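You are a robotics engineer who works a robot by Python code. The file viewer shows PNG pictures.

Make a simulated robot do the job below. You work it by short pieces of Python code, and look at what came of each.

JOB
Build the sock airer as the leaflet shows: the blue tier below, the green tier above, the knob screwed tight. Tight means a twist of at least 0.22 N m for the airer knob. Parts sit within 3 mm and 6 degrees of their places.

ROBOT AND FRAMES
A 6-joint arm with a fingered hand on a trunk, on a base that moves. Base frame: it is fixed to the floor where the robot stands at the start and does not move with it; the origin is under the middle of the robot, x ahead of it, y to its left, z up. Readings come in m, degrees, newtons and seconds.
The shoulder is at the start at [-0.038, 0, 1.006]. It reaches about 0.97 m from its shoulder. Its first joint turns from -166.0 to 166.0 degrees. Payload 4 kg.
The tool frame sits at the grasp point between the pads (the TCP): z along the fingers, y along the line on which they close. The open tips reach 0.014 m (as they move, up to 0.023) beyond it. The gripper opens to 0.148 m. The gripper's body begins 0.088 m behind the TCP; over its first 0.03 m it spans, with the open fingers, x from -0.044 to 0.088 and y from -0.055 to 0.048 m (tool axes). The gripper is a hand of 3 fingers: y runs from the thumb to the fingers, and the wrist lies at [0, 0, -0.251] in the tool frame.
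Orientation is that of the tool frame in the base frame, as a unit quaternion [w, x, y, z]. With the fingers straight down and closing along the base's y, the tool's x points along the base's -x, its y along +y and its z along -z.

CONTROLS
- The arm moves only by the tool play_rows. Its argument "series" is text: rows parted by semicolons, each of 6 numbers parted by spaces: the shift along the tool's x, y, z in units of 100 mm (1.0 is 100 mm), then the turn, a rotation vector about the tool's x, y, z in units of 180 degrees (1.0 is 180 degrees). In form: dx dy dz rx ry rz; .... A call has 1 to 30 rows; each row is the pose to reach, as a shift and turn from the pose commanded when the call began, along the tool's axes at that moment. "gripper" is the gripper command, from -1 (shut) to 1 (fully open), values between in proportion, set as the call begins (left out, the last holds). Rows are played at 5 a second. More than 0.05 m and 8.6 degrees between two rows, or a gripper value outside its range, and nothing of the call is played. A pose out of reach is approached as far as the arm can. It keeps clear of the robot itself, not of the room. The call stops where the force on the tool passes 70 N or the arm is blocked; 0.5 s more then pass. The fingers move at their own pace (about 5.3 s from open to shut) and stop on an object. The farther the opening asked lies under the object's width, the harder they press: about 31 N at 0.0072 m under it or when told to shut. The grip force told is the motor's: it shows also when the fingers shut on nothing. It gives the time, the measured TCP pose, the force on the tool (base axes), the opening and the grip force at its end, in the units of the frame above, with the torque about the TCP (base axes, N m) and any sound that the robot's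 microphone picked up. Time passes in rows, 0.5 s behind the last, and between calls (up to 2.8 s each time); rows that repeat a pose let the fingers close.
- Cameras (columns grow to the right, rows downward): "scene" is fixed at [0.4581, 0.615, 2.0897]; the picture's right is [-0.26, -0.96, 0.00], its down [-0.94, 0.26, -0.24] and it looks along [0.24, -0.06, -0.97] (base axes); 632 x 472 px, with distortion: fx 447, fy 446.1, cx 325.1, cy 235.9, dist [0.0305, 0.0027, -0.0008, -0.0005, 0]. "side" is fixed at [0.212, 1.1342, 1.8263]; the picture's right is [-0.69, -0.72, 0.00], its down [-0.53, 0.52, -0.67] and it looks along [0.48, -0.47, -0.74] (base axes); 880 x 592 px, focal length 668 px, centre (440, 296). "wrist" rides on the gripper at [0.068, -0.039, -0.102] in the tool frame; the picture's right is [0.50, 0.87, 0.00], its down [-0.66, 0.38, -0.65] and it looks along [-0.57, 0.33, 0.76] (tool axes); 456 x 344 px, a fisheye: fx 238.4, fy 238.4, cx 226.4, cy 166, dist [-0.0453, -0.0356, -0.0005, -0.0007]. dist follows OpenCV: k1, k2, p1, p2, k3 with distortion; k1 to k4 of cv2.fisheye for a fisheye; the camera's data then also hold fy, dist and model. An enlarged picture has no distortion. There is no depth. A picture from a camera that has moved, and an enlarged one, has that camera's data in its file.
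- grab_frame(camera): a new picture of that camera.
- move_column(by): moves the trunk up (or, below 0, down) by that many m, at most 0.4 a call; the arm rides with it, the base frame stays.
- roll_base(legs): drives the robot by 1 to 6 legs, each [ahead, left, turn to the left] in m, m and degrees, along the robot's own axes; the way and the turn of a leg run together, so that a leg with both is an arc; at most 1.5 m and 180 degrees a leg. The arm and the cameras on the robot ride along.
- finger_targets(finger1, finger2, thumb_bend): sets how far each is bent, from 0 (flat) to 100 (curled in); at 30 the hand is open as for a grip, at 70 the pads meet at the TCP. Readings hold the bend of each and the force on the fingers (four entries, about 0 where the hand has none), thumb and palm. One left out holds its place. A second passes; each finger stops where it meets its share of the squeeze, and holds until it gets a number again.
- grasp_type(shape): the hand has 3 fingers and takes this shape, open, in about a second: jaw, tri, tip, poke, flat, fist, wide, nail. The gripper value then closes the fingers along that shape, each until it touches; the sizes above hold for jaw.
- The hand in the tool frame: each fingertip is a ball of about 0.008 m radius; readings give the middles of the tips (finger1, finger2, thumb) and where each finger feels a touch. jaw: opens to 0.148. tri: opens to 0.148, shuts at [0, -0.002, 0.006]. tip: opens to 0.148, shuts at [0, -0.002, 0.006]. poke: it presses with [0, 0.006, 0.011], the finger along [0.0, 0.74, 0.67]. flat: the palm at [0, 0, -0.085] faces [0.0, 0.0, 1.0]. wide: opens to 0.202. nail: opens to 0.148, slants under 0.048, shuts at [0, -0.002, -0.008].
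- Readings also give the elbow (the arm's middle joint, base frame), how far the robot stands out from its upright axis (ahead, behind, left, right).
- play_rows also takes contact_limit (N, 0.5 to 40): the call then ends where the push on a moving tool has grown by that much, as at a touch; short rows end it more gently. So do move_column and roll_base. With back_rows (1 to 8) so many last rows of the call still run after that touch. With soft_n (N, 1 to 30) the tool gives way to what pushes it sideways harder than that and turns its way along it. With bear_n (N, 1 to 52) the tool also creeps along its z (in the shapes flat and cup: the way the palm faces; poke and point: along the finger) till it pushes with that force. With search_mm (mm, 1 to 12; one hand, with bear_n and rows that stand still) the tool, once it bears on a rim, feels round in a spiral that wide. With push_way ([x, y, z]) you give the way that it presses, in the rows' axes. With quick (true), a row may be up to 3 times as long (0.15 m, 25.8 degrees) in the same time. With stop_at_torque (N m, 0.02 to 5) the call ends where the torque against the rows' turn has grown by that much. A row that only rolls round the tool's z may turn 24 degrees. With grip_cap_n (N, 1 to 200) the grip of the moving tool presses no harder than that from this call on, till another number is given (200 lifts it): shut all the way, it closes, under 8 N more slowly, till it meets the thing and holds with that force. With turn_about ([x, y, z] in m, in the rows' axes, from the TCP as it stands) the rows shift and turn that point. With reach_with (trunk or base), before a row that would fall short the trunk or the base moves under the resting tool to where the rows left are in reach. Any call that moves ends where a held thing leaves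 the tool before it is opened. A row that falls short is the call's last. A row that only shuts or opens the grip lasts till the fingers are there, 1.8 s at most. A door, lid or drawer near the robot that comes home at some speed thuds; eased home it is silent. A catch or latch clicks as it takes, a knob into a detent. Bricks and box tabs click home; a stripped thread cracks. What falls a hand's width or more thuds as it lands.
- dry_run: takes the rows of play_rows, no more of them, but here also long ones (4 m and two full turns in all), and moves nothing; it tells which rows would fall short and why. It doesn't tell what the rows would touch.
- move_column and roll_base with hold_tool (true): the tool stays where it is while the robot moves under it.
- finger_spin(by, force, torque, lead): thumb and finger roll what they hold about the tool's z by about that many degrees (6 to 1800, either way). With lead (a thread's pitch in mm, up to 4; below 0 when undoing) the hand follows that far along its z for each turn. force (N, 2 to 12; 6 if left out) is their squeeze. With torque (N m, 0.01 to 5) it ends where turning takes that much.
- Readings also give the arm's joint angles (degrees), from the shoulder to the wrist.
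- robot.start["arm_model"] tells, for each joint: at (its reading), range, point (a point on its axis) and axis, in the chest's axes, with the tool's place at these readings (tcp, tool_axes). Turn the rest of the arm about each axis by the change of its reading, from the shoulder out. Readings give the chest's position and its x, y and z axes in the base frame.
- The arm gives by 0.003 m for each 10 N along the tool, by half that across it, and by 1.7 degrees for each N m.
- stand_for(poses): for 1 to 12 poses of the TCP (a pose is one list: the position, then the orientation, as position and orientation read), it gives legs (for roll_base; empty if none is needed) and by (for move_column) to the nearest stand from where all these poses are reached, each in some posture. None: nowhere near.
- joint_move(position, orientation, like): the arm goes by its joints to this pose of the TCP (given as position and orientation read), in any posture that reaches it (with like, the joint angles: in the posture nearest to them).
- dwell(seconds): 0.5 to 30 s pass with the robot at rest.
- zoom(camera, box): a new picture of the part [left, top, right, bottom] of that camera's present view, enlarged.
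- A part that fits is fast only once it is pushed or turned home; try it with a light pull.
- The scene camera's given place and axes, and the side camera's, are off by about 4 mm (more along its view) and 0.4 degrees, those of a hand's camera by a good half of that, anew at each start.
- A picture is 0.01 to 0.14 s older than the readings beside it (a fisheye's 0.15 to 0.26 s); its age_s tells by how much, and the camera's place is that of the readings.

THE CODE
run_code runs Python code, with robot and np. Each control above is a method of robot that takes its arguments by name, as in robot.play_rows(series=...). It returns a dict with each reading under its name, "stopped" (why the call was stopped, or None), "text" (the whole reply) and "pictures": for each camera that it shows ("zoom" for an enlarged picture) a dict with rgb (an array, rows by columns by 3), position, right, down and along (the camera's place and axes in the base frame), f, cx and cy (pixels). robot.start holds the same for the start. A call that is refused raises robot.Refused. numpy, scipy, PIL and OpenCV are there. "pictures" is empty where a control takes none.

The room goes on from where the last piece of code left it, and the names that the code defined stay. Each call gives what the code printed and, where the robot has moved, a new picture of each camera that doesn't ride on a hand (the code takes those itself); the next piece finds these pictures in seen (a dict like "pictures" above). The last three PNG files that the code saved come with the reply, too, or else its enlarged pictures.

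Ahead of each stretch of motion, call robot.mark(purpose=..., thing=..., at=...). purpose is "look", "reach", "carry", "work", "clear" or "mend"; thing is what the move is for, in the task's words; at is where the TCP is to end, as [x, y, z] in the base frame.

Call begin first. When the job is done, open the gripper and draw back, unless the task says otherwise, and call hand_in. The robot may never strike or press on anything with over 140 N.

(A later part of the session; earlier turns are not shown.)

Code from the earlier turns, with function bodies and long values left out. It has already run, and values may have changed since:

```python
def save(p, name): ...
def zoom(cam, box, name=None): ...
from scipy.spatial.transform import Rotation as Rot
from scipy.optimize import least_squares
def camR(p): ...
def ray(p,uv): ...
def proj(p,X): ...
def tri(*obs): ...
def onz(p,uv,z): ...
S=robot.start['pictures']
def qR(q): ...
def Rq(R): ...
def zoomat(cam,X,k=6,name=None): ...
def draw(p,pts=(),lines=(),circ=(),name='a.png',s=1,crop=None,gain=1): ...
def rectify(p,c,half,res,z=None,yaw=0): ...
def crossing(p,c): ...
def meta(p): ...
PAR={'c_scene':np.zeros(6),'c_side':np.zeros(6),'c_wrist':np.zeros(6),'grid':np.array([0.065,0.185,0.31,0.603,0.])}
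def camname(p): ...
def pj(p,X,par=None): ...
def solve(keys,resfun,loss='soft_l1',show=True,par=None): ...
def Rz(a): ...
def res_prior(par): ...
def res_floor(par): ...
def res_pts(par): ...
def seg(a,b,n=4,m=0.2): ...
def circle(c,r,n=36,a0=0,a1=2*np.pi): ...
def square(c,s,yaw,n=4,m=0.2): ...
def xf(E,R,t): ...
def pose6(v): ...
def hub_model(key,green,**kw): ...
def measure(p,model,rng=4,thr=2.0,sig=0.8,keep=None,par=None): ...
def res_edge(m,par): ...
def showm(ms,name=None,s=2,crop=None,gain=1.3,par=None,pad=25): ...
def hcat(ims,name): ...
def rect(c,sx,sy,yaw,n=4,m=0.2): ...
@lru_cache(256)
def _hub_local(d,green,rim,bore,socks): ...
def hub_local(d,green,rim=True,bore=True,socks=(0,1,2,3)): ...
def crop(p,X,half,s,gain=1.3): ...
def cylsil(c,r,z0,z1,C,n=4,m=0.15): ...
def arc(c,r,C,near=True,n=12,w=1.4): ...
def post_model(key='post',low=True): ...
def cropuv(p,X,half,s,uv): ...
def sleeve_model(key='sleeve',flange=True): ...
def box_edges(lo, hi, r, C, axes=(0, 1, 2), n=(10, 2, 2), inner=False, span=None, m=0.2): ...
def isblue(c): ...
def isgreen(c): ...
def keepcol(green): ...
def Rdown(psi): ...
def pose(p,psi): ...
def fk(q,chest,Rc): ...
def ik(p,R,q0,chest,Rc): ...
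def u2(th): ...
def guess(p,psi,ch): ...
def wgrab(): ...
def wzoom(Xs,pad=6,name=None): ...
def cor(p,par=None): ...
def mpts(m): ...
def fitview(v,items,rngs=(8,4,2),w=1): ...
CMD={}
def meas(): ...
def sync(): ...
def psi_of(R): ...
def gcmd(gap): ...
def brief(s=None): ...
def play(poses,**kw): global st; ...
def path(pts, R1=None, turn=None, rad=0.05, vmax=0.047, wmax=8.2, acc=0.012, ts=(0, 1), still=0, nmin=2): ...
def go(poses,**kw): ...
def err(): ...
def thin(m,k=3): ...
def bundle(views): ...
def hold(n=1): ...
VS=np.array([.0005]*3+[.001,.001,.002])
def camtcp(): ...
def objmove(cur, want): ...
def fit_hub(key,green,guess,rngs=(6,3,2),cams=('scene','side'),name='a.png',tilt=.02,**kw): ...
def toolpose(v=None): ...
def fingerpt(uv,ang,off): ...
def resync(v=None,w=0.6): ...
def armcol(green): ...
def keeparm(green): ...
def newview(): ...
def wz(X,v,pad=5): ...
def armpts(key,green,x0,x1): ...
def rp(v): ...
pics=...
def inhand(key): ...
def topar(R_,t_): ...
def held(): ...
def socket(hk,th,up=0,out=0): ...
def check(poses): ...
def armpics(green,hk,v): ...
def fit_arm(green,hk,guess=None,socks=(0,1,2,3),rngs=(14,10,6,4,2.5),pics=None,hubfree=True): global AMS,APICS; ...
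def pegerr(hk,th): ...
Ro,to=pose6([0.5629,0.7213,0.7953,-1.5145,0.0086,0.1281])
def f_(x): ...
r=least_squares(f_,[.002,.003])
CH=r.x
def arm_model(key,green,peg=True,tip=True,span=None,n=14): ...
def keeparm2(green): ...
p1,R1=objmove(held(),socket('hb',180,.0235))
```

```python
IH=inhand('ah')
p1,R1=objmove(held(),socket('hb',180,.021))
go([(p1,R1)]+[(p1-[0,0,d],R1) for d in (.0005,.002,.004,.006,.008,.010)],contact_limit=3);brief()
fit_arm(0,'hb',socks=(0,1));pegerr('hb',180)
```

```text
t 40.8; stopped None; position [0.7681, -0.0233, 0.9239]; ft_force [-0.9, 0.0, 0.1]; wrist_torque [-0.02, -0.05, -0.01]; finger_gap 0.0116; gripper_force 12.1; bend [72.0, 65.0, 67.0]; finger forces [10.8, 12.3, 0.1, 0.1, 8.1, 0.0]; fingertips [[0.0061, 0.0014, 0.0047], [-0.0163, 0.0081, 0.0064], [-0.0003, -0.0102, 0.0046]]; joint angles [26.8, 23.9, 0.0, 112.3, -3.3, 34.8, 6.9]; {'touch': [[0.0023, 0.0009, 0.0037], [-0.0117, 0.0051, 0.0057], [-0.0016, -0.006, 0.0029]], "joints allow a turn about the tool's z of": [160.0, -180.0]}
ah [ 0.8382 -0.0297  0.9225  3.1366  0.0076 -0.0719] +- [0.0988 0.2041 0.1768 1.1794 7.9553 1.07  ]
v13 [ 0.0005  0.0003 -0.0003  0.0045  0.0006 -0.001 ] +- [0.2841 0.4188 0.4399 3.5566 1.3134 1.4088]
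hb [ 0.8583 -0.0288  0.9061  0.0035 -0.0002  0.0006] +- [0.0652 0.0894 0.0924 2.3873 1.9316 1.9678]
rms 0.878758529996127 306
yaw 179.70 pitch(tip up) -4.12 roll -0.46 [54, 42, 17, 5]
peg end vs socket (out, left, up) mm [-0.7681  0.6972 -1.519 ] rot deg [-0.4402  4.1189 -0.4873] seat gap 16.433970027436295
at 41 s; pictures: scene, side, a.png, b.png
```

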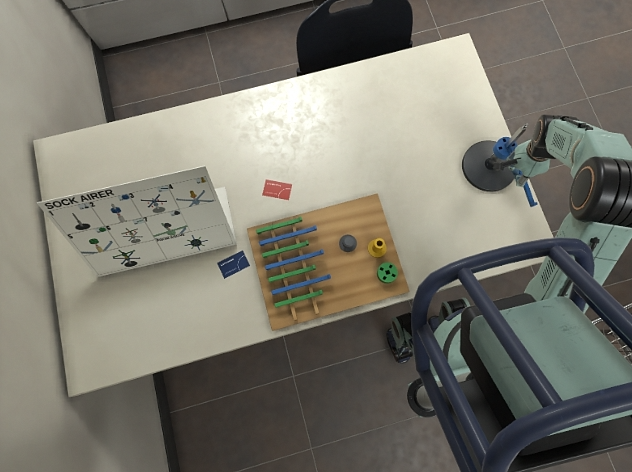

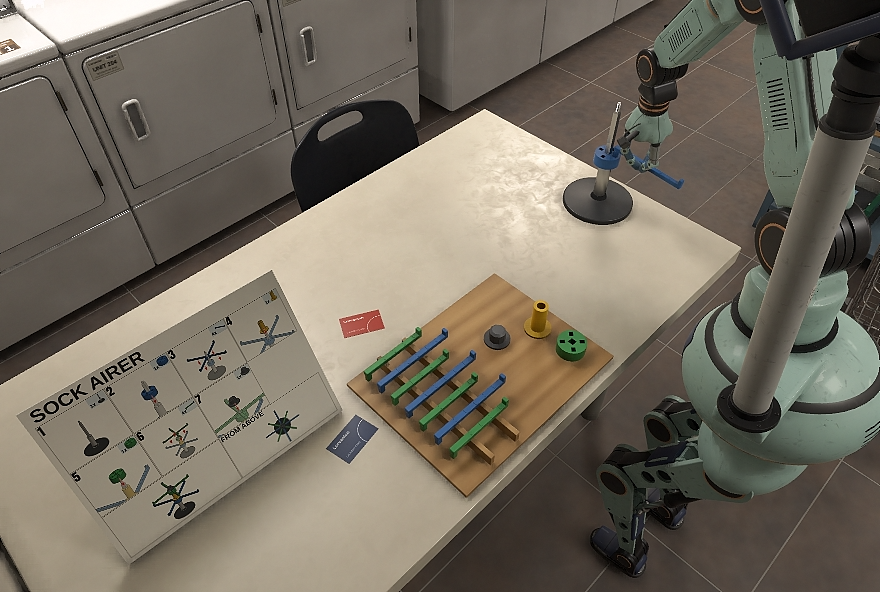

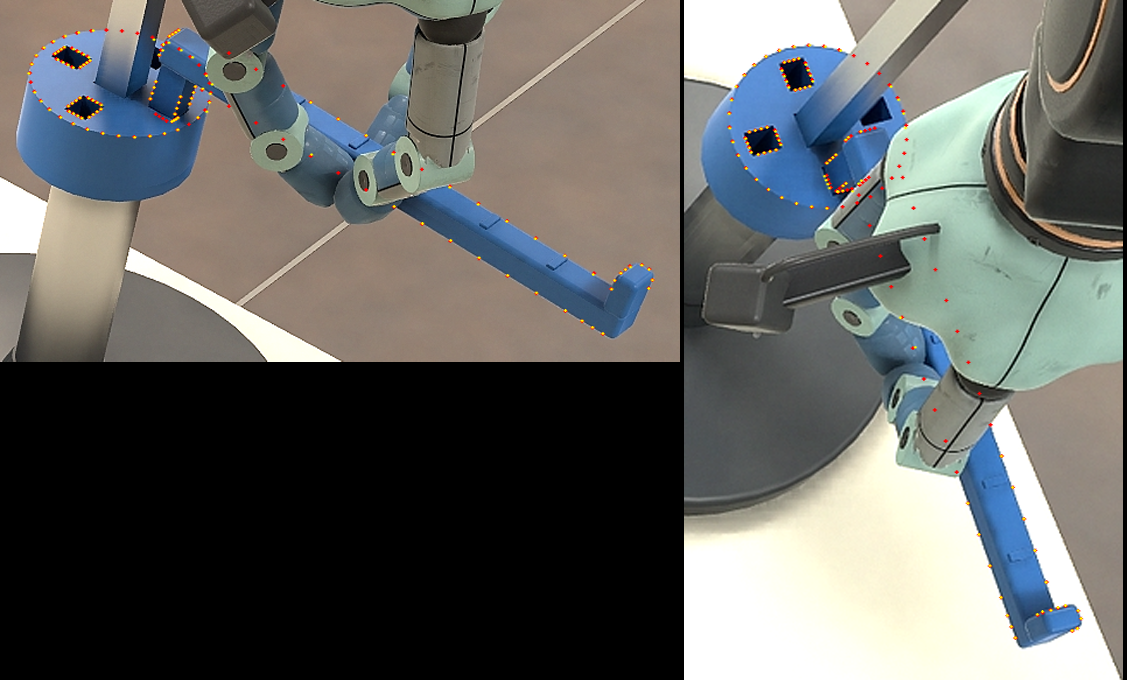

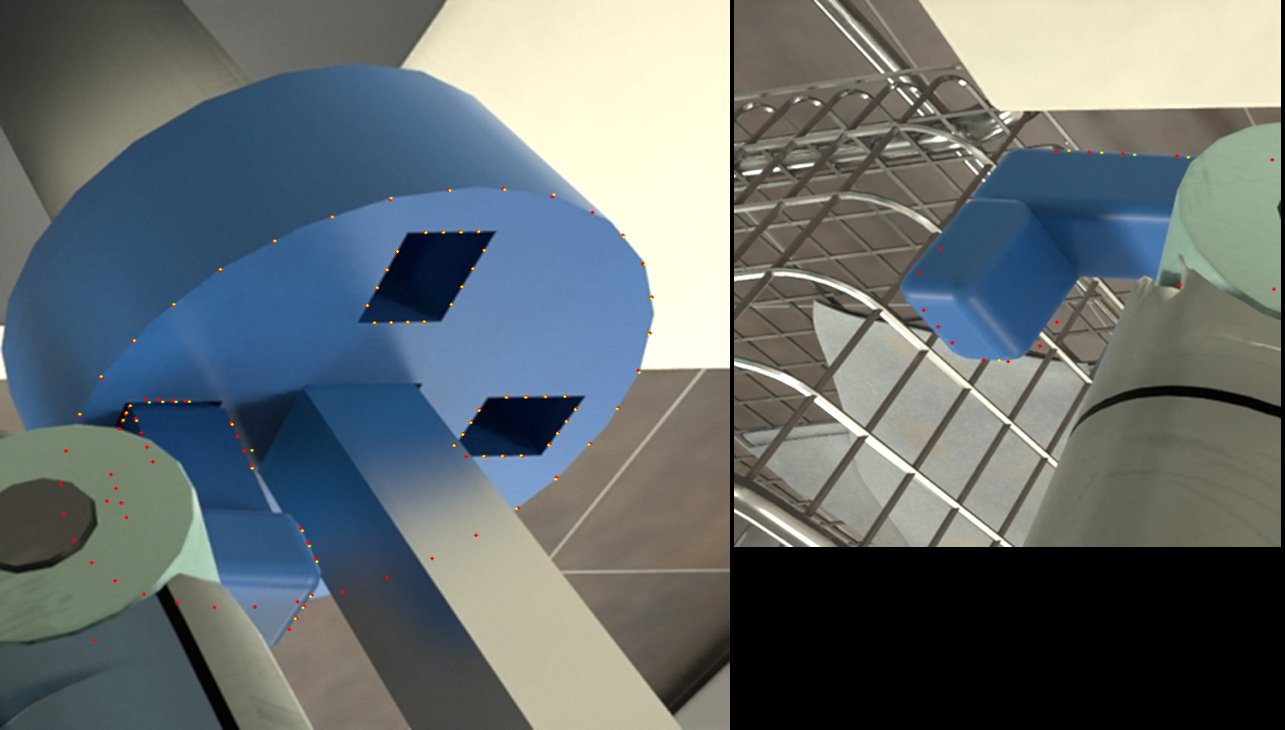

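```python
st=robot.dwell(seconds=0.8);brief()
fit_arm(0,'hb',PAR['ah'],socks=(0,1));pegerr('hb',180);print(CMD['p'],camtcp(),toolpose(APICS[2]['_v'])[0])
```

```text
t 41.6; stopped None; position [0.7681, -0.0234, 0.9239]; ft_force [-0.2, -0.9, 1.6]; wrist_torque [0.03, -0.02, -0.01]; finger_gap 0.0116; gripper_force 12.2; bend [72.0, 65.0, 67.0]; finger forces [10.8, 12.2, 0.0, 0.0, 8.0, 0.0]; fingertips [[0.0061, 0.0014, 0.0047], [-0.0163, 0.0081, 0.0064], [-0.0003, -0.0102, 0.0046]]; joint angles [26.8, 23.9, 0.0, 112.3, -3.2, 34.8, 6.9]; {'mean force': [-0.66, 0.19, 0.47], 'touch': [[0.0022, 0.0011, 0.0042], [-0.0122, 0.0053, 0.006], [-0.0023, -0.0061, 0.0039]]}
ah [ 0.838  -0.0295  0.9225  3.1363  0.004  -0.0723] +- [0.0938 0.1912 0.1743 1.1292 7.326  1.1866]
v14 [ 0.0006  0.0004 -0.0011  0.0006  0.0015  0.0005] +- [0.3601 0.2299 0.2237 1.708  1.5371 1.4768]
hb [ 0.8583 -0.029   0.906   0.0046 -0.0004  0.0016] +- [0.0649 0.0899 0.0948 2.3853 1.8973 1.9531]
rms 0.8545449817859967 318
yaw 179.69 pitch(tip up) -4.14 roll -0.25 [55, 45, 19, 12]
peg end vs socket (out, left, up) mm [-0.5095  0.3445 -1.5116] rot deg [-0.2327  4.1428 -0.561 ] seat gap 16.441243242317437
[ 0.7671 -0.0214  0.9277] [ 0.7669 -0.0224  0.9268] [ 0.7674 -0.022   0.9256]
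at 42 s; pictures: scene, side, a.png, b.png
```

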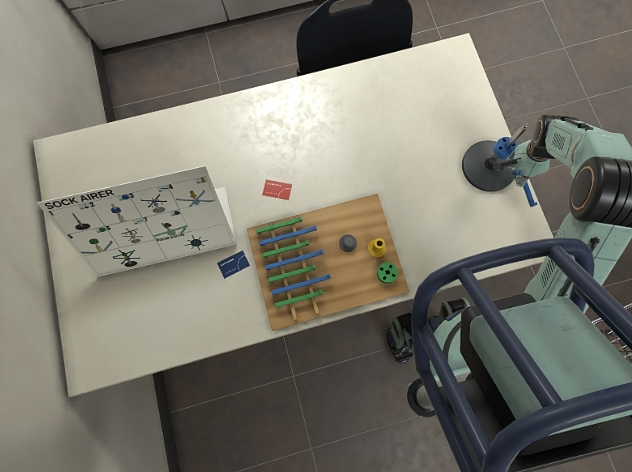

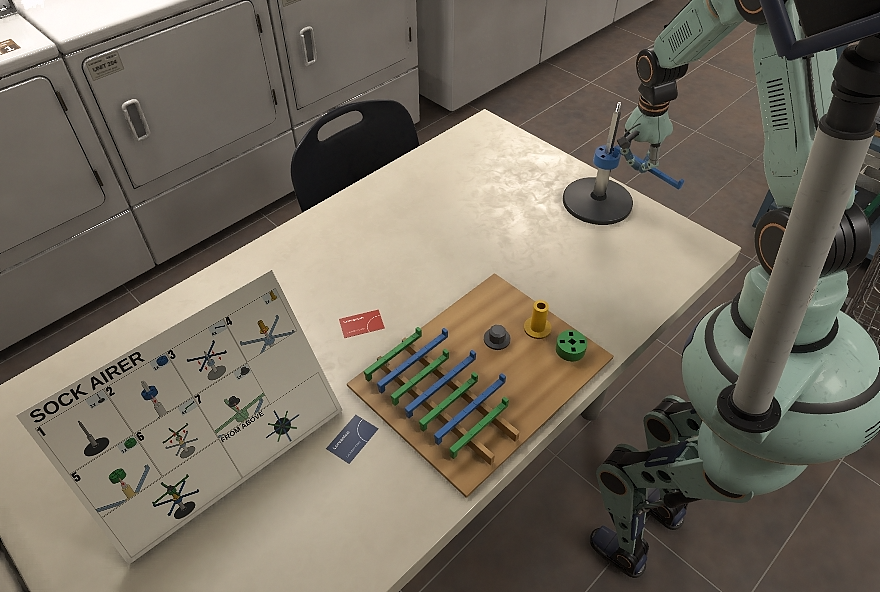

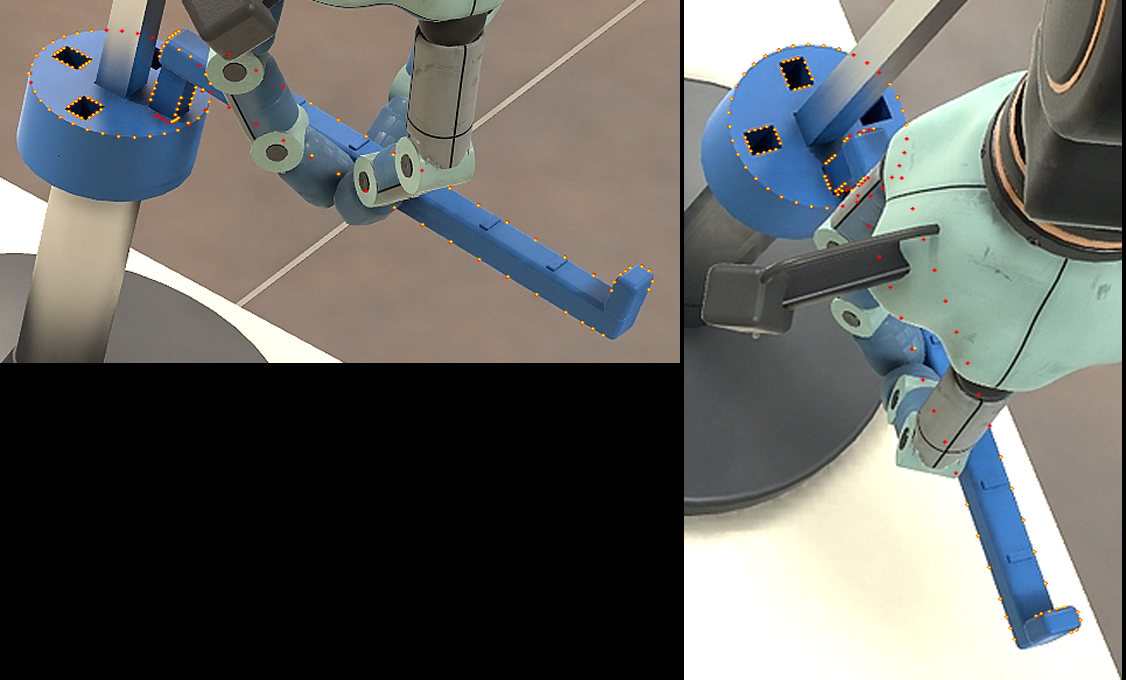

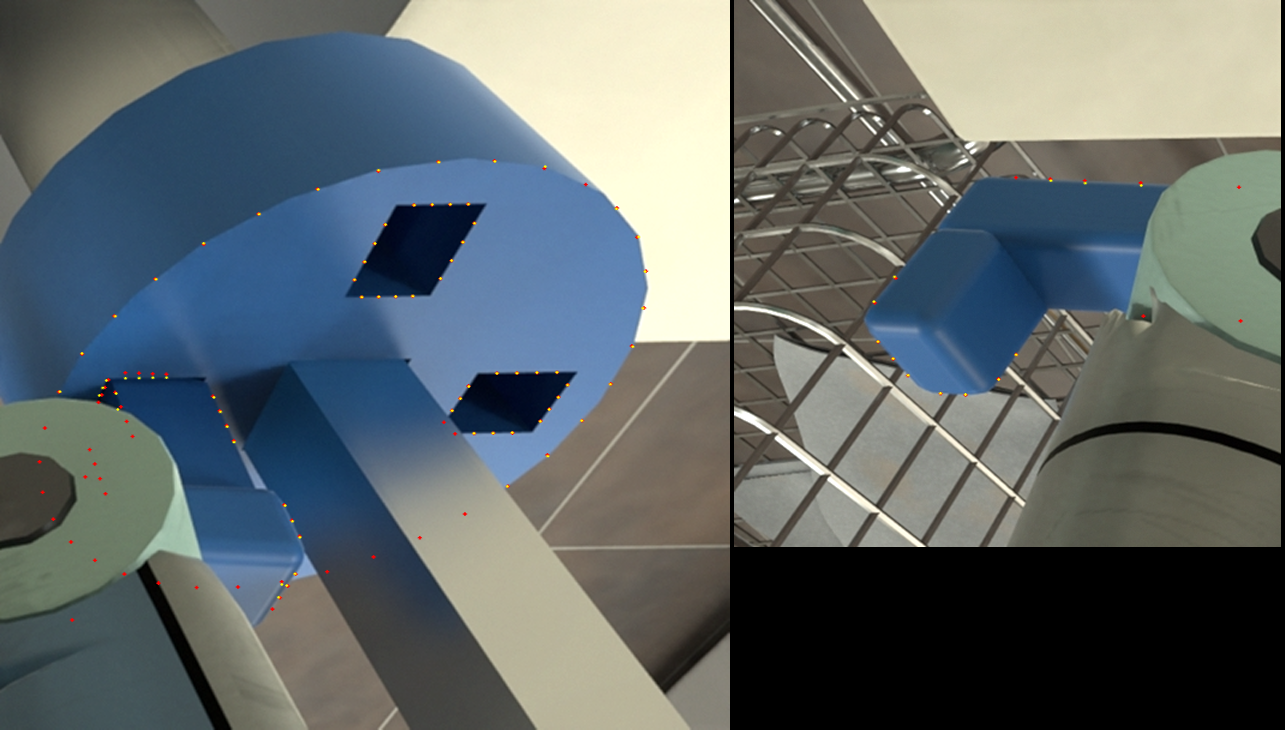

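```python
def nudge(th,out=0,left=0,up=0,pitch=0,roll=0,yaw=0):
    B=Rz(np.radians(th));return CMD['p']+B@np.array([out,left,up])/1000,Rot.from_rotvec(B@np.radians([roll,-pitch,yaw])).as_matrix()@CMD['R']
p1,R1=nudge(180,1.0,-0.5,0.5,3.)
go(path([p1],R1,nmin=3,still=2));brief()
g_=socket('hb',180,.013);fit_arm(0,'hb',np.r_[g_,0,-.02],socks=(0,1),rngs=(20,14,10,6,4,2.5));pegerr('hb',180);print(CMD['p'],camtcp(),toolpose(APICS[2]['_v'])[0])
```

```text
t 42.6; stopped None; position [0.7681, -0.0233, 0.9239]; ft_force [0.4, -0.4, -1.6]; wrist_torque [0.02, -0.01, 0.01]; finger_gap 0.0115; gripper_force 11.6; bend [71.0, 65.0, 67.0]; finger forces [10.6, 12.5, 0.0, 0.0, 8.1, 0.0]; fingertips [[0.0061, 0.0014, 0.0047], [-0.0163, 0.0081, 0.0064], [-0.0003, -0.0102, 0.0046]]; joint angles [26.1, 25.2, 0.0, 109.9, -5.4, 38.8, 9.0]; {'mean force': [1.27, 0.29, -0.03], 'touch': [[0.0023, 0.002, 0.0046], [-0.0119, 0.005, 0.0056], [-0.0022, -0.006, 0.004]], "joints allow a turn about the tool's z of": [160.0, -180.0]}
ah [ 0.8381 -0.0294  0.9157  3.1389 -0.0061  0.0194] +- [0.0937 0.1767 0.1706 1.2224 7.5428 1.0413]
v15 [-0.0016  0.0011  0.0001  0.0006  0.0018 -0.0016] +- [0.3787 0.2194 0.2201 1.6693 1.6006 1.4814]
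hb [ 0.8576 -0.0291  0.906   0.0013  0.0004  0.0013] +- [0.0656 0.0903 0.0933 2.37   1.9983 1.8858]
rms 1.0789698667231487 295
yaw 179.84 pitch(tip up) 1.11 roll 0.35 [45, 37, 18, 11]
peg end vs socket (out, left, up) mm [ 0.3293  0.4329 -8.2644] rot deg [ 0.3496 -1.1095 -0.2257] seat gap 9.73185800932752
[ 0.7661 -0.0209  0.9282] [ 0.7693 -0.0231  0.9255] [ 0.7674 -0.0219  0.9255]
at 43 s; pictures: scene, side, a.png, b.png
```

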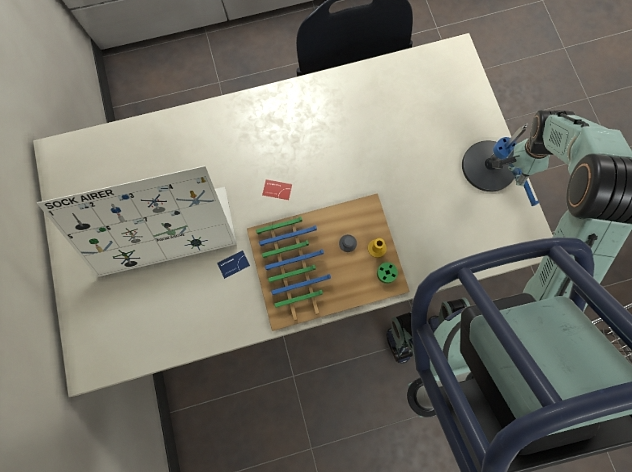

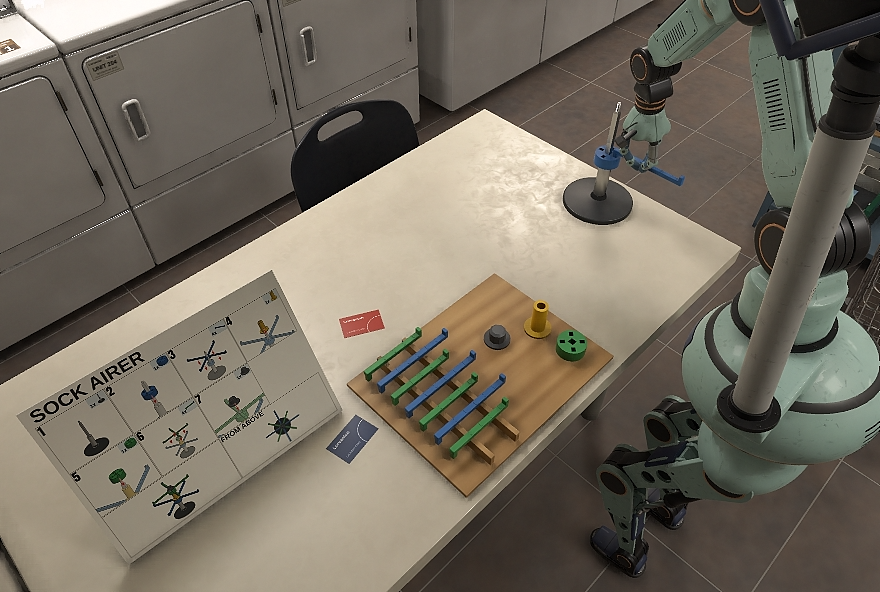

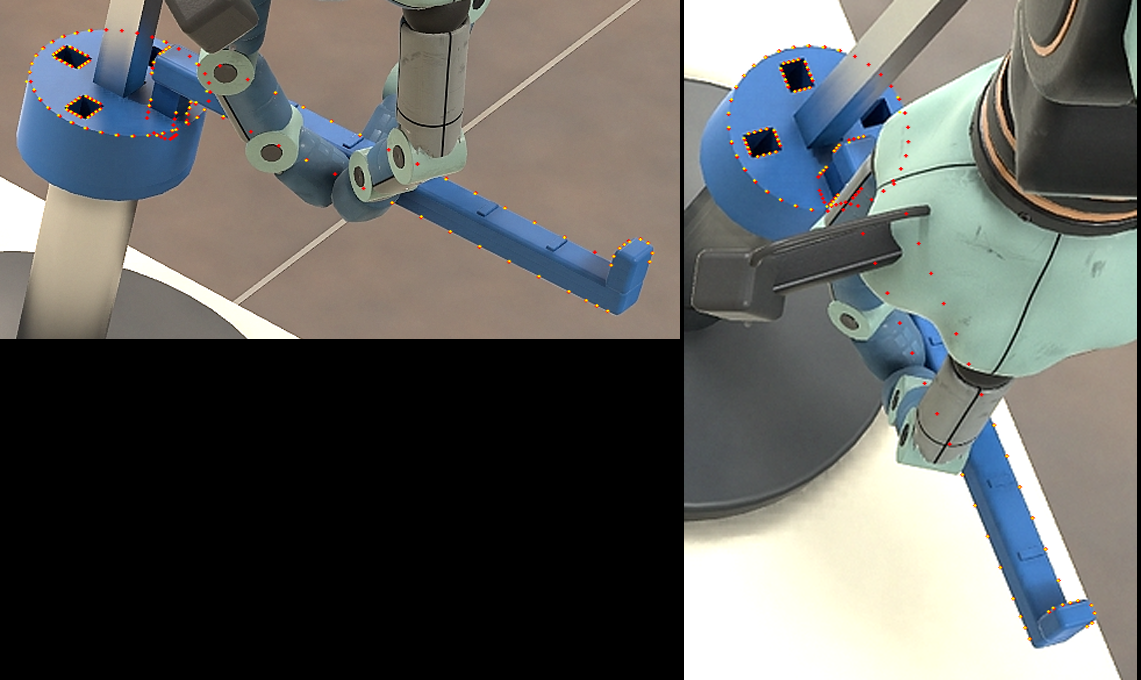

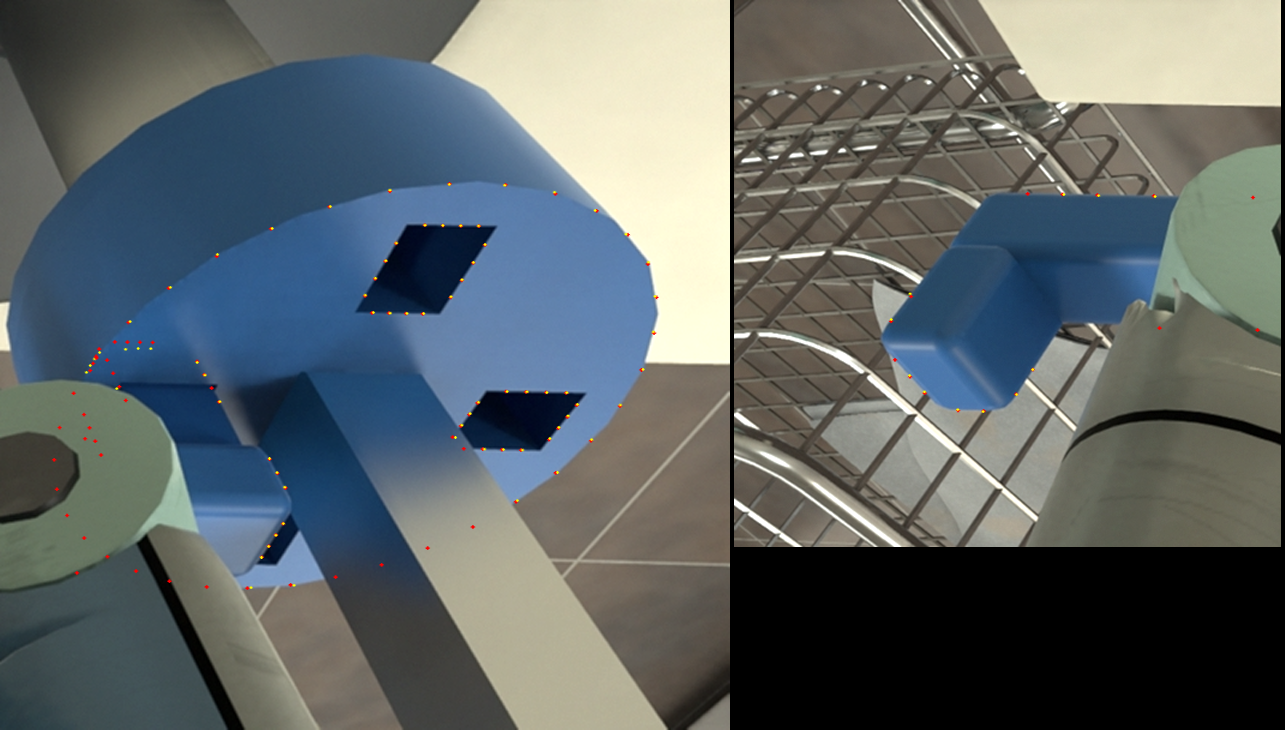

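```python
_k1,_k2=keeparm,keeparm2
ZMIN=[0]
def keeparm(green):
    f=_k1(green);return lambda i,a,b,e:e[2]>ZMIN[0] and f(i,a,b,e)
def keeparm2(green):
    f=_k2(green);return lambda i,a,b,e:e[2]>ZMIN[0] and f(i,a,b,e)
ZMIN[0]=0.9055
p1,R1=nudge(180,-0.2,0,-11.5)
go(path([p1],R1,vmax=.003,acc=.003,still=2),contact_limit=3);brief()
fit_arm(0,'hb',np.r_[socket('hb',180,.0005),0,0],socks=(0,1));pegerr('hb',180)
```

```text
t 44.2; stopped None; position [0.7686, -0.023, 0.9144]; ft_force [1.0, -0.5, -0.7]; wrist_torque [0.01, -0.03, 0.02]; finger_gap 0.0115; gripper_force 11.8; bend [71.0, 65.0, 67.0]; finger forces [11.2, 13.0, 0.0, 0.0, 7.7, 0.0]; fingertips [[0.0061, 0.0014, 0.0047], [-0.0163, 0.0081, 0.0064], [0.0002, -0.0087, 0.0044]]; joint angles [26.0, 26.4, 0.0, 110.2, -5.6, 37.2, 9.4]; {'mean force': [0.93, -0.18, -0.71], 'touch': [[0.0026, 0.0016, 0.004], [-0.0121, 0.0061, 0.0056], [-0.0021, -0.0055, 0.0043]], "joints allow a turn about the tool's z of": [160.0, -180.0]}
ah [ 0.8378 -0.0292  0.9058  3.1382 -0.0111  0.003 ] +- [ 0.1024  0.1924  0.174   1.3398 11.1116  1.1668]
v16 [-0.0001  0.001   0.0003  0.0004  0.0024 -0.0016] +- [0.3627 0.2024 0.2131 1.5739 1.4506 1.4326]
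hb [ 0.8576 -0.029   0.9061 -0.      0.0006  0.0011] +- [0.0681 0.0927 0.0988 2.446  2.002  1.9522]
rms 0.6806211671353589 264
yaw 179.80 pitch(tip up) 0.17 roll 0.63 [39, 31, 7, 12]
peg end vs socket (out, left, up) mm [  0.3581   0.4268 -18.2411] rot deg [ 0.6339 -0.17   -0.1946] seat gap -0.24225027177604552
at 44 s; pictures: scene, side, a.png, b.png
```

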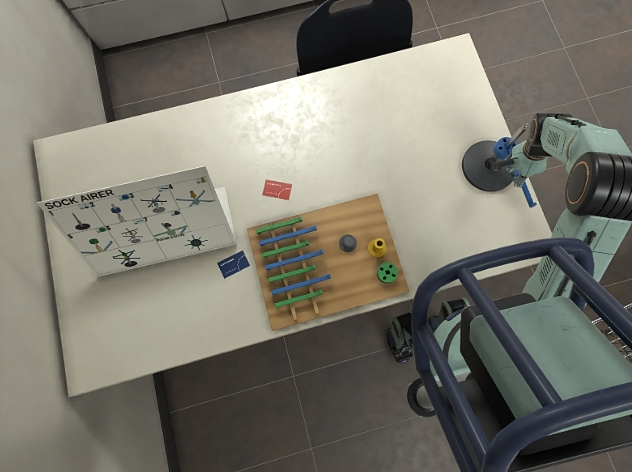

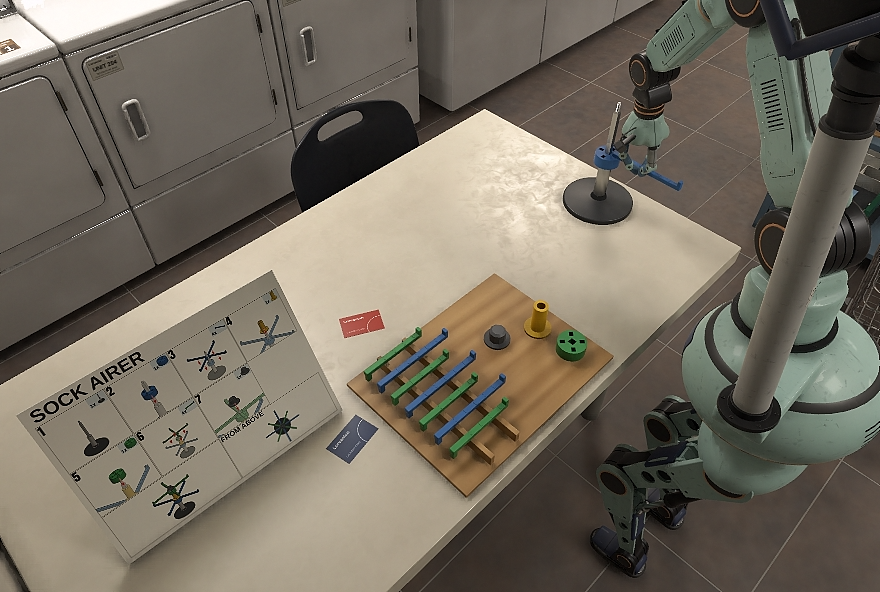

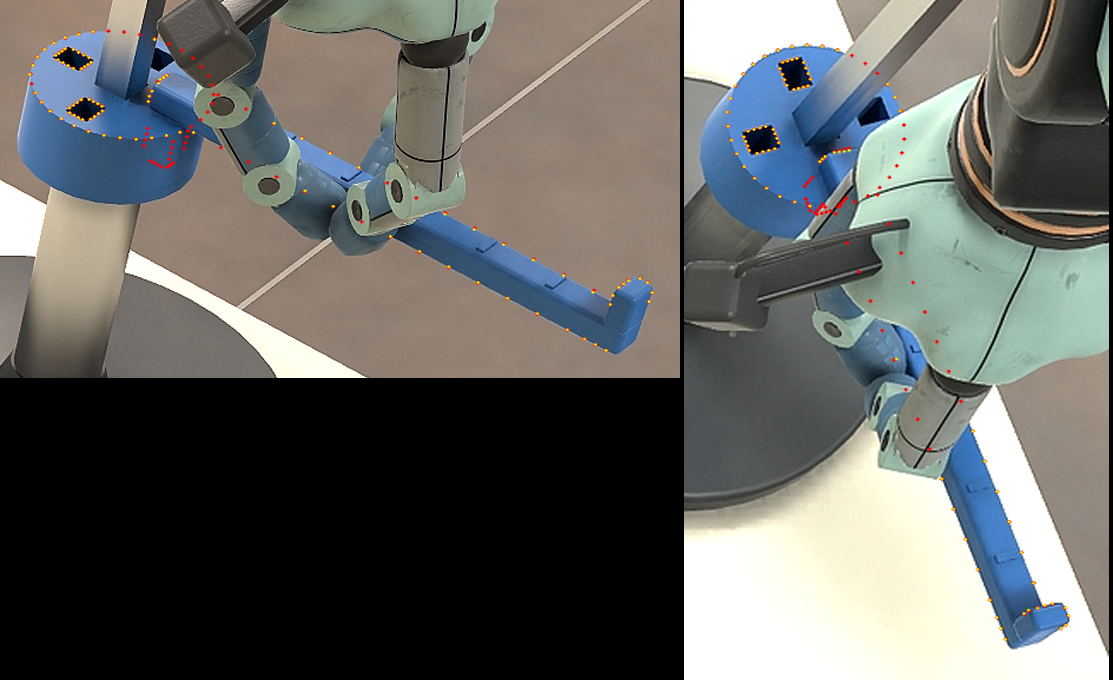

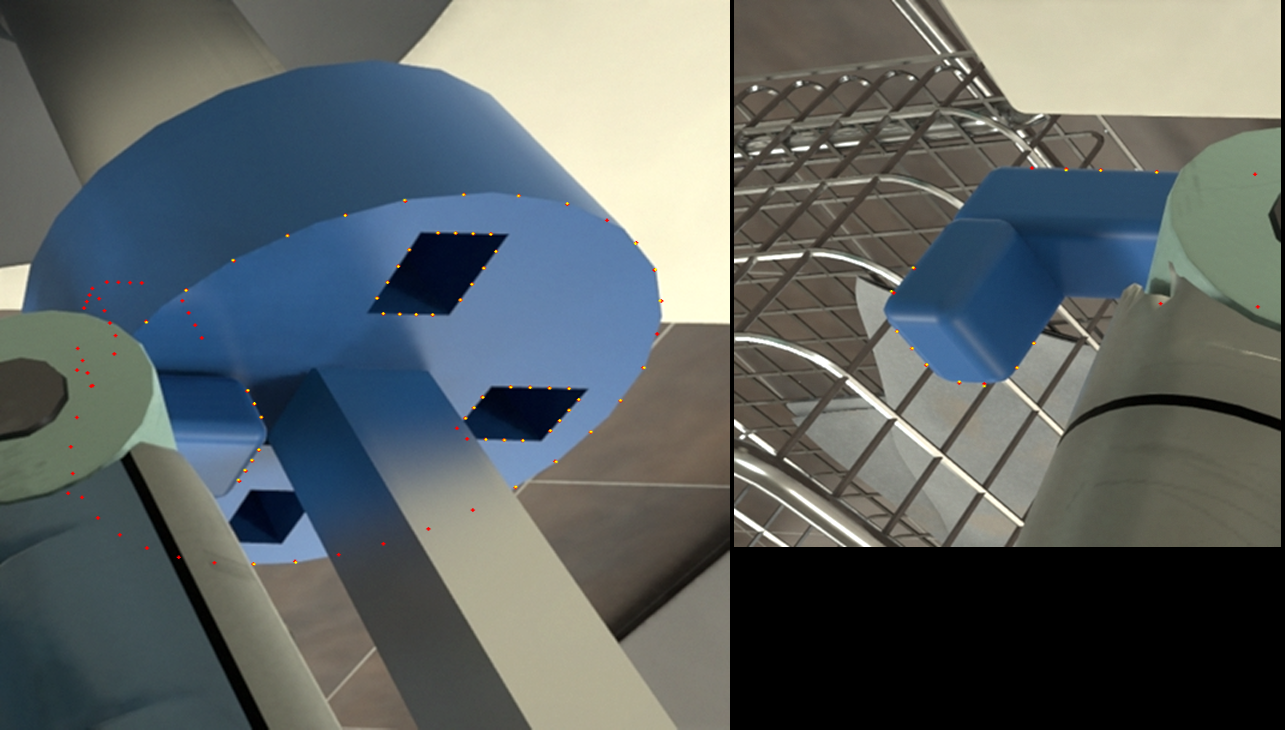

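```python
def grasp_pose(key,cfg='B',x=0.072,c=0.0055,z=0.0115):
    a=PAR[key];s=-1 if cfg=='B' else 1
    return pose6(a)[0]@[x,s*c,z]+a[:3],Rdown(np.degrees(a[3])+(60 if cfg=='B' else -120))
def refit_tray(i):
    key=f'a{i}';old=PAR[key].copy();ps=[zoomat(c,PAR[key][:3]+[0,-.08,0],6) for c in('scene','side')]
    for rng in(6,3,2):
        ms=[measure(p,arm_model(key,i%2),rng,keep=keepcol(i%2)) for p in ps];solve([key],lambda par:[res_edge(m,par) for m in ms],show=False,loss='cauchy')
    print(key,'moved',(PAR[key]-old)*1000)
def release_and_fetch(th,thing,nxt,key,cfg='B',turn=None,zc=1.0,via=None):
    resync(APICS[2]['_v'],.8)
    robot.mark(purpose='clear',thing=thing,at=[float(x) for x in CMD['p']+[0,0,.05]])
    go(hold(1),gripper=gcmd(0.031));brief()
    g,Rg=grasp_pose(key,cfg);p0=CMD['p']
    robot.mark(purpose='reach',thing=nxt,at=[float(x) for x in g])
    pts=[np.r_[p0[:2],zc]+.008*u2(th)]+(via or [])+[g+[0,0,.11],g+[0,0,.028]]
    rows=path(pts,Rg,turn=turn,rad=.05,ts=(.15,.92),still=2)
    assert check(rows);go(rows);brief()
def locate_at_tray(keys,name='a.png'):
    ZMIN[0]=0;v=newview();wgrab();items=[]
    for key in keys:
        gr=int(key[1])%2;L=.135 if gr else .17
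        for x0,x1 in((-.007,.02),(.05,.1),(L-.03,L)):
            items.append((wz(armpts(key,gr,x0,x1),v),arm_model(key,gr),keeparm(gr)))
    for rng in(16,8,4,2.5):
        ms=[measure(p,m,rng,keep=k) for p,m,k in items]
        for m in ms:m['sd']=1.5
        solve([v],lambda par:[res_edge(m,par) for m in ms]+[par[v]/VS/1.5],show=rng==2.5,loss='cauchy')
    print('cmd',CMD['p'],'fit',toolpose(v)[0],'cam',camtcp(),'rot',np.degrees(Rot.from_matrix(toolpose(v)[1]@CMD['R'].T).as_rotvec()))
    hcat([showm([m],None,1) for m in ms[:3]],name);return v
for i in(1,2,3): refit_tray(i)
release_and_fetch(180,'blue arm','blue arm','a2')
v=locate_at_tray(['a2','a4','a1'])
zoomat('side',[.80,-.03,.91],6,'b.png');
```

```text
a1 moved [-0.1201  0.1423  0.3531  0.5134]
a2 moved [-0.1362  0.0862  0.2302  0.3042]
a3 moved [-0.1369  0.1244  0.3209 -0.2278]
t 45.4; stopped None; position [0.7684, -0.023, 0.9145]; ft_force [0.7, -0.3, 0.2]; wrist_torque [0.0, -0.01, -0.02]; finger_gap 0.0303; gripper_force 0.0; bend [62.0, 61.0, 62.0]; finger forces [0.1, 0.0, 0.0, 0.0, 0.0, 0.0]; fingertips [[0.0221, 0.0117, 0.0062], [-0.0208, 0.0123, 0.006], [0.0, -0.0227, 0.0059]]; joint angles [26.0, 26.4, 0.0, 110.2, -5.7, 37.3, 9.4]; {'mean force': [0.37, 0.16, -0.17], "joints allow a turn about the tool's z of": [160.0, -180.0]}
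rows 24 min [-58.   8.   0.  98. -12.  34.   6.] max [ 26.  44.   0. 129.  -5.  44.  20.] err 0.0
t 50.2; stopped None; position [0.6395, 0.6484, 0.8339]; ft_force [0.4, -0.1, 0.2]; wrist_torque [0.0, 0.04, 0.0]; finger_gap 0.0299; gripper_force 0.1; bend [62.0, 61.0, 62.0]; finger forces [0.0, 0.1, 0.0, 0.0, 0.0, 0.1]; fingertips [[0.0221, 0.0117, 0.0062], [-0.0205, 0.012, 0.0058], [0.0, -0.0227, 0.0059]]; joint angles [-57.1, 43.4, 0.0, 98.6, -11.5, 34.4, 6.0]; {'mean force': [0.59, 0.3, -0.26], "joints allow a turn about the tool's z of": [160.0, -170.0]}
v17 [ 0.0001 -0.0005  0.0001 -0.0003  0.0039 -0.0009] +- [0.1421 0.2403 0.156  1.1689 1.0789 0.6617]
rms 0.5268624784572628 95
cmd [0.6392 0.65   0.8325] fit [0.6386 0.6502 0.8349] cam [0.639  0.6508 0.8352] rot [-0.0451  0.1164 -0.1086]
at 50 s; pictures: scene, side, a.png, b.png
```

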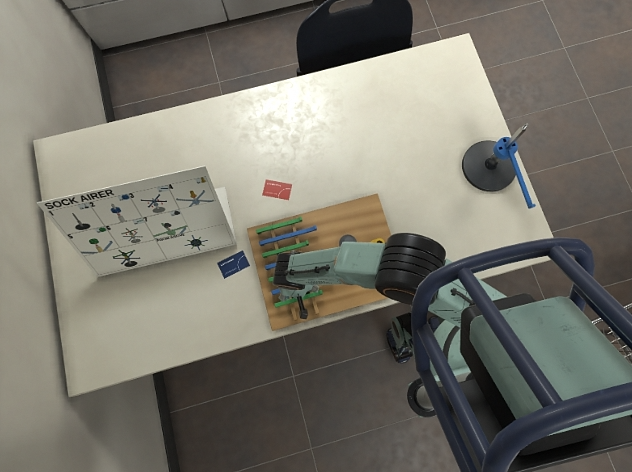

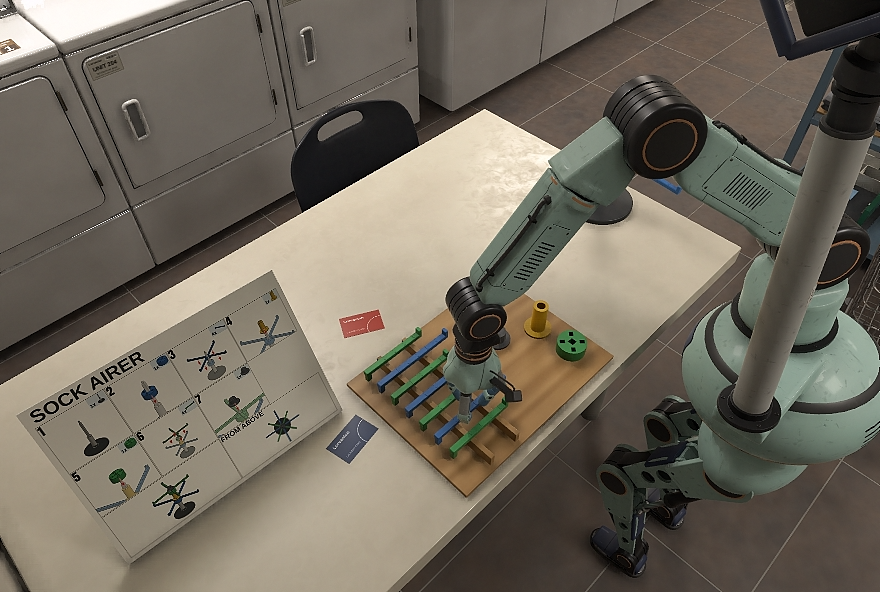

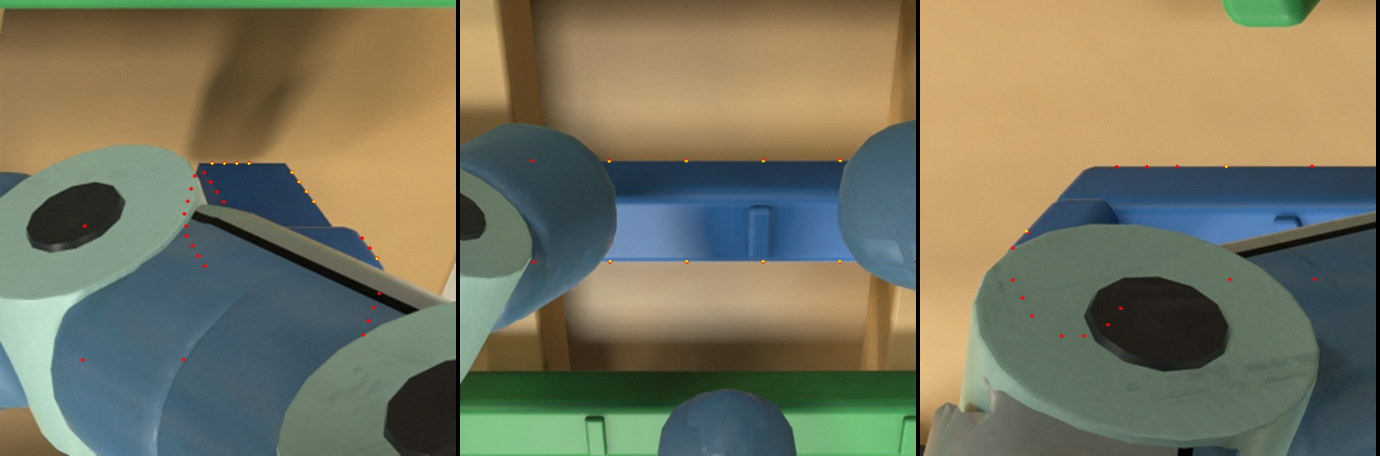

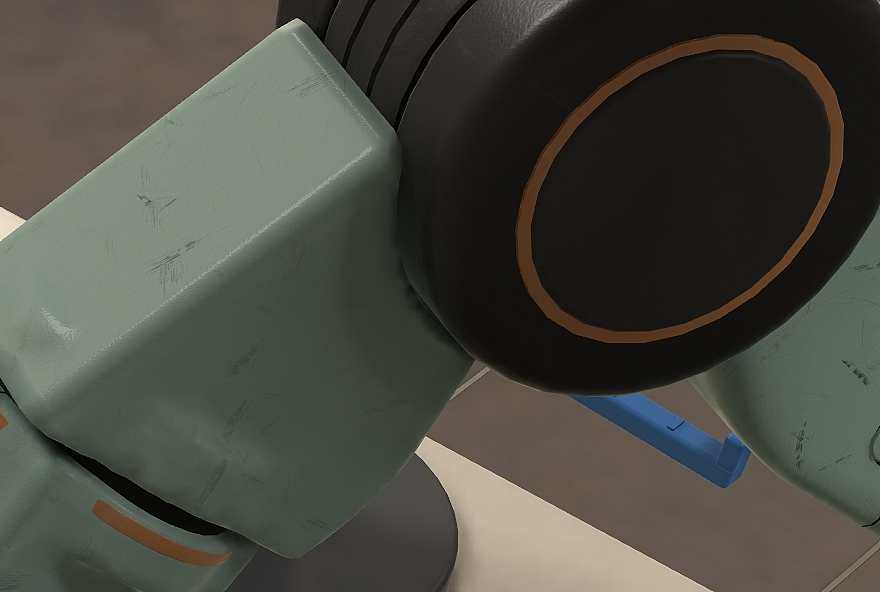

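```python
resync(v,.8)
g,Rg=grasp_pose('a2')
robot.mark(purpose='reach',thing='blue arm',at=[float(x) for x in g])
go(path([g+[0,0,.016],g],Rg,rad=.006,vmax=.005,acc=.005,ts=(0,.5)),gripper=gcmd(0.027),contact_limit=5);brief();wgrab();print(camtcp())
if not st['stopped'] and max(st['finger forces'])<2:
    go(hold(1),gripper=gcmd(0.0115),grip_cap_n=12);brief();wgrab()
draw(S['wrist'],s=2,name='a.png');wzoom([g+[.04,.03,0],g+[-.02,-.03,-.01],g+[-.02,.03,-.01]],4,'b.png');
```

```text
t 52.0; stopped None; position [0.6412, 0.6497, 0.8027]; ft_force [0.1, -0.2, 2.6]; wrist_torque [-0.01, -0.08, 0.04]; finger_gap 0.0275; gripper_force 0.1; bend [63.0, 63.0, 63.0]; finger forces [0.1, 2.3, 0.1, 0.1, 0.0, 0.0]; fingertips [[0.0182, 0.0098, 0.0053], [-0.018, 0.0121, 0.0065], [0.0002, -0.0213, 0.0062]]; joint angles [-56.7, 47.3, 0.0, 97.5, -12.4, 31.5, 6.6]; {'touch': [None, [-0.0354, 0.02, -0.0005], None], "joints allow a turn about the tool's z of": [160.0, -180.0]}
[0.6393 0.6496 0.8029]
at 52 s; pictures: scene, side, a.png, b.png
```

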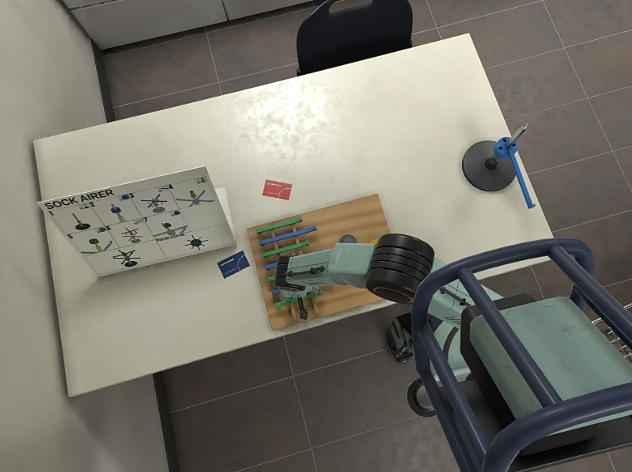

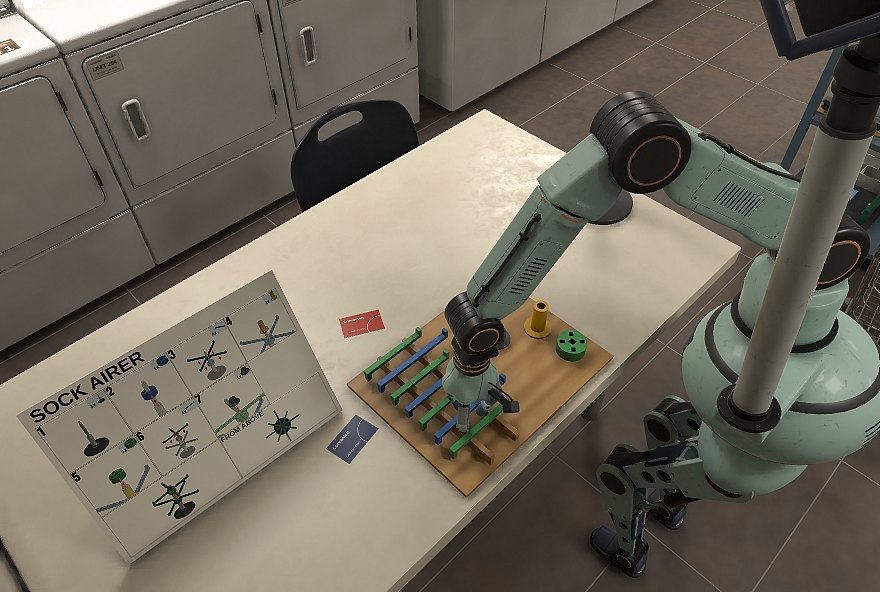

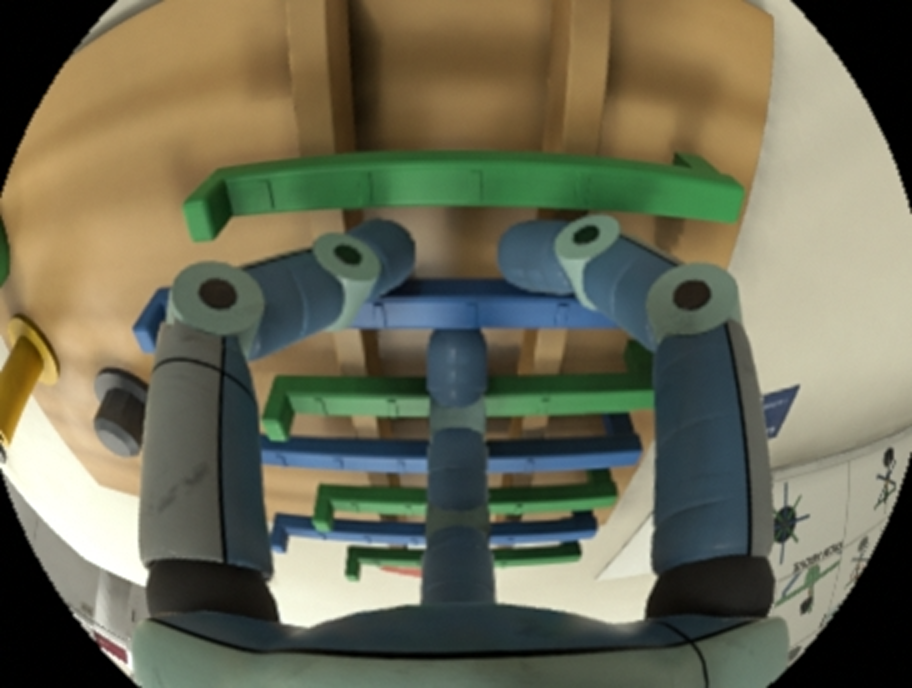

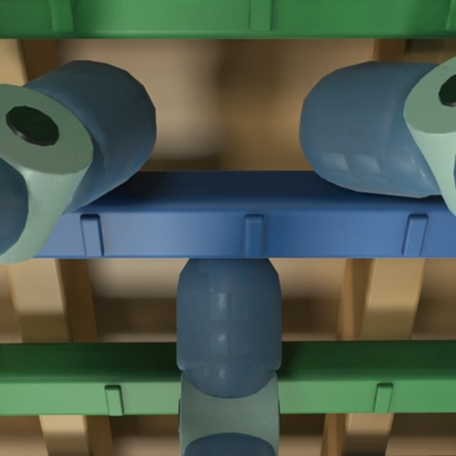

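```python
go([(CMD['p']+[0,0,.0013],CMD['R'])]*2,gripper=gcmd(0.0115),grip_cap_n=12);brief();wgrab();print(camtcp())
draw(S['wrist'],s=2,name='a.png');wzoom([g+[.04,.03,0],g+[-.02,-.03,-.01],g+[-.02,.03,-.01]],4,'b.png');
```

```text
t 52.8; stopped None; position [0.6396, 0.6509, 0.8028]; ft_force [1.0, 0.6, -0.6]; wrist_torque [0.01, 0.0, 0.02]; finger_gap 0.0157; gripper_force 11.7; bend [66.0, 65.0, 66.0]; finger forces [1.1, 2.3, 0.0, 0.0, 1.3, 0.0]; fingertips [[0.0147, 0.0081, 0.0054], [-0.0152, 0.0081, 0.0057], [0.0002, -0.0145, 0.0067]]; joint angles [-56.8, 47.1, 0.0, 97.7, -12.3, 31.6, 6.7]; {'touch': [[0.0083, 0.0109, 0.0059], [-0.01, 0.0058, 0.006], [-0.0065, -0.0111, 0.0061]], "joints allow a turn about the tool's z of": [160.0, -180.0]}
[0.6388 0.6512 0.8037]
at 53 s; pictures: scene, side, a.png, b.png
```

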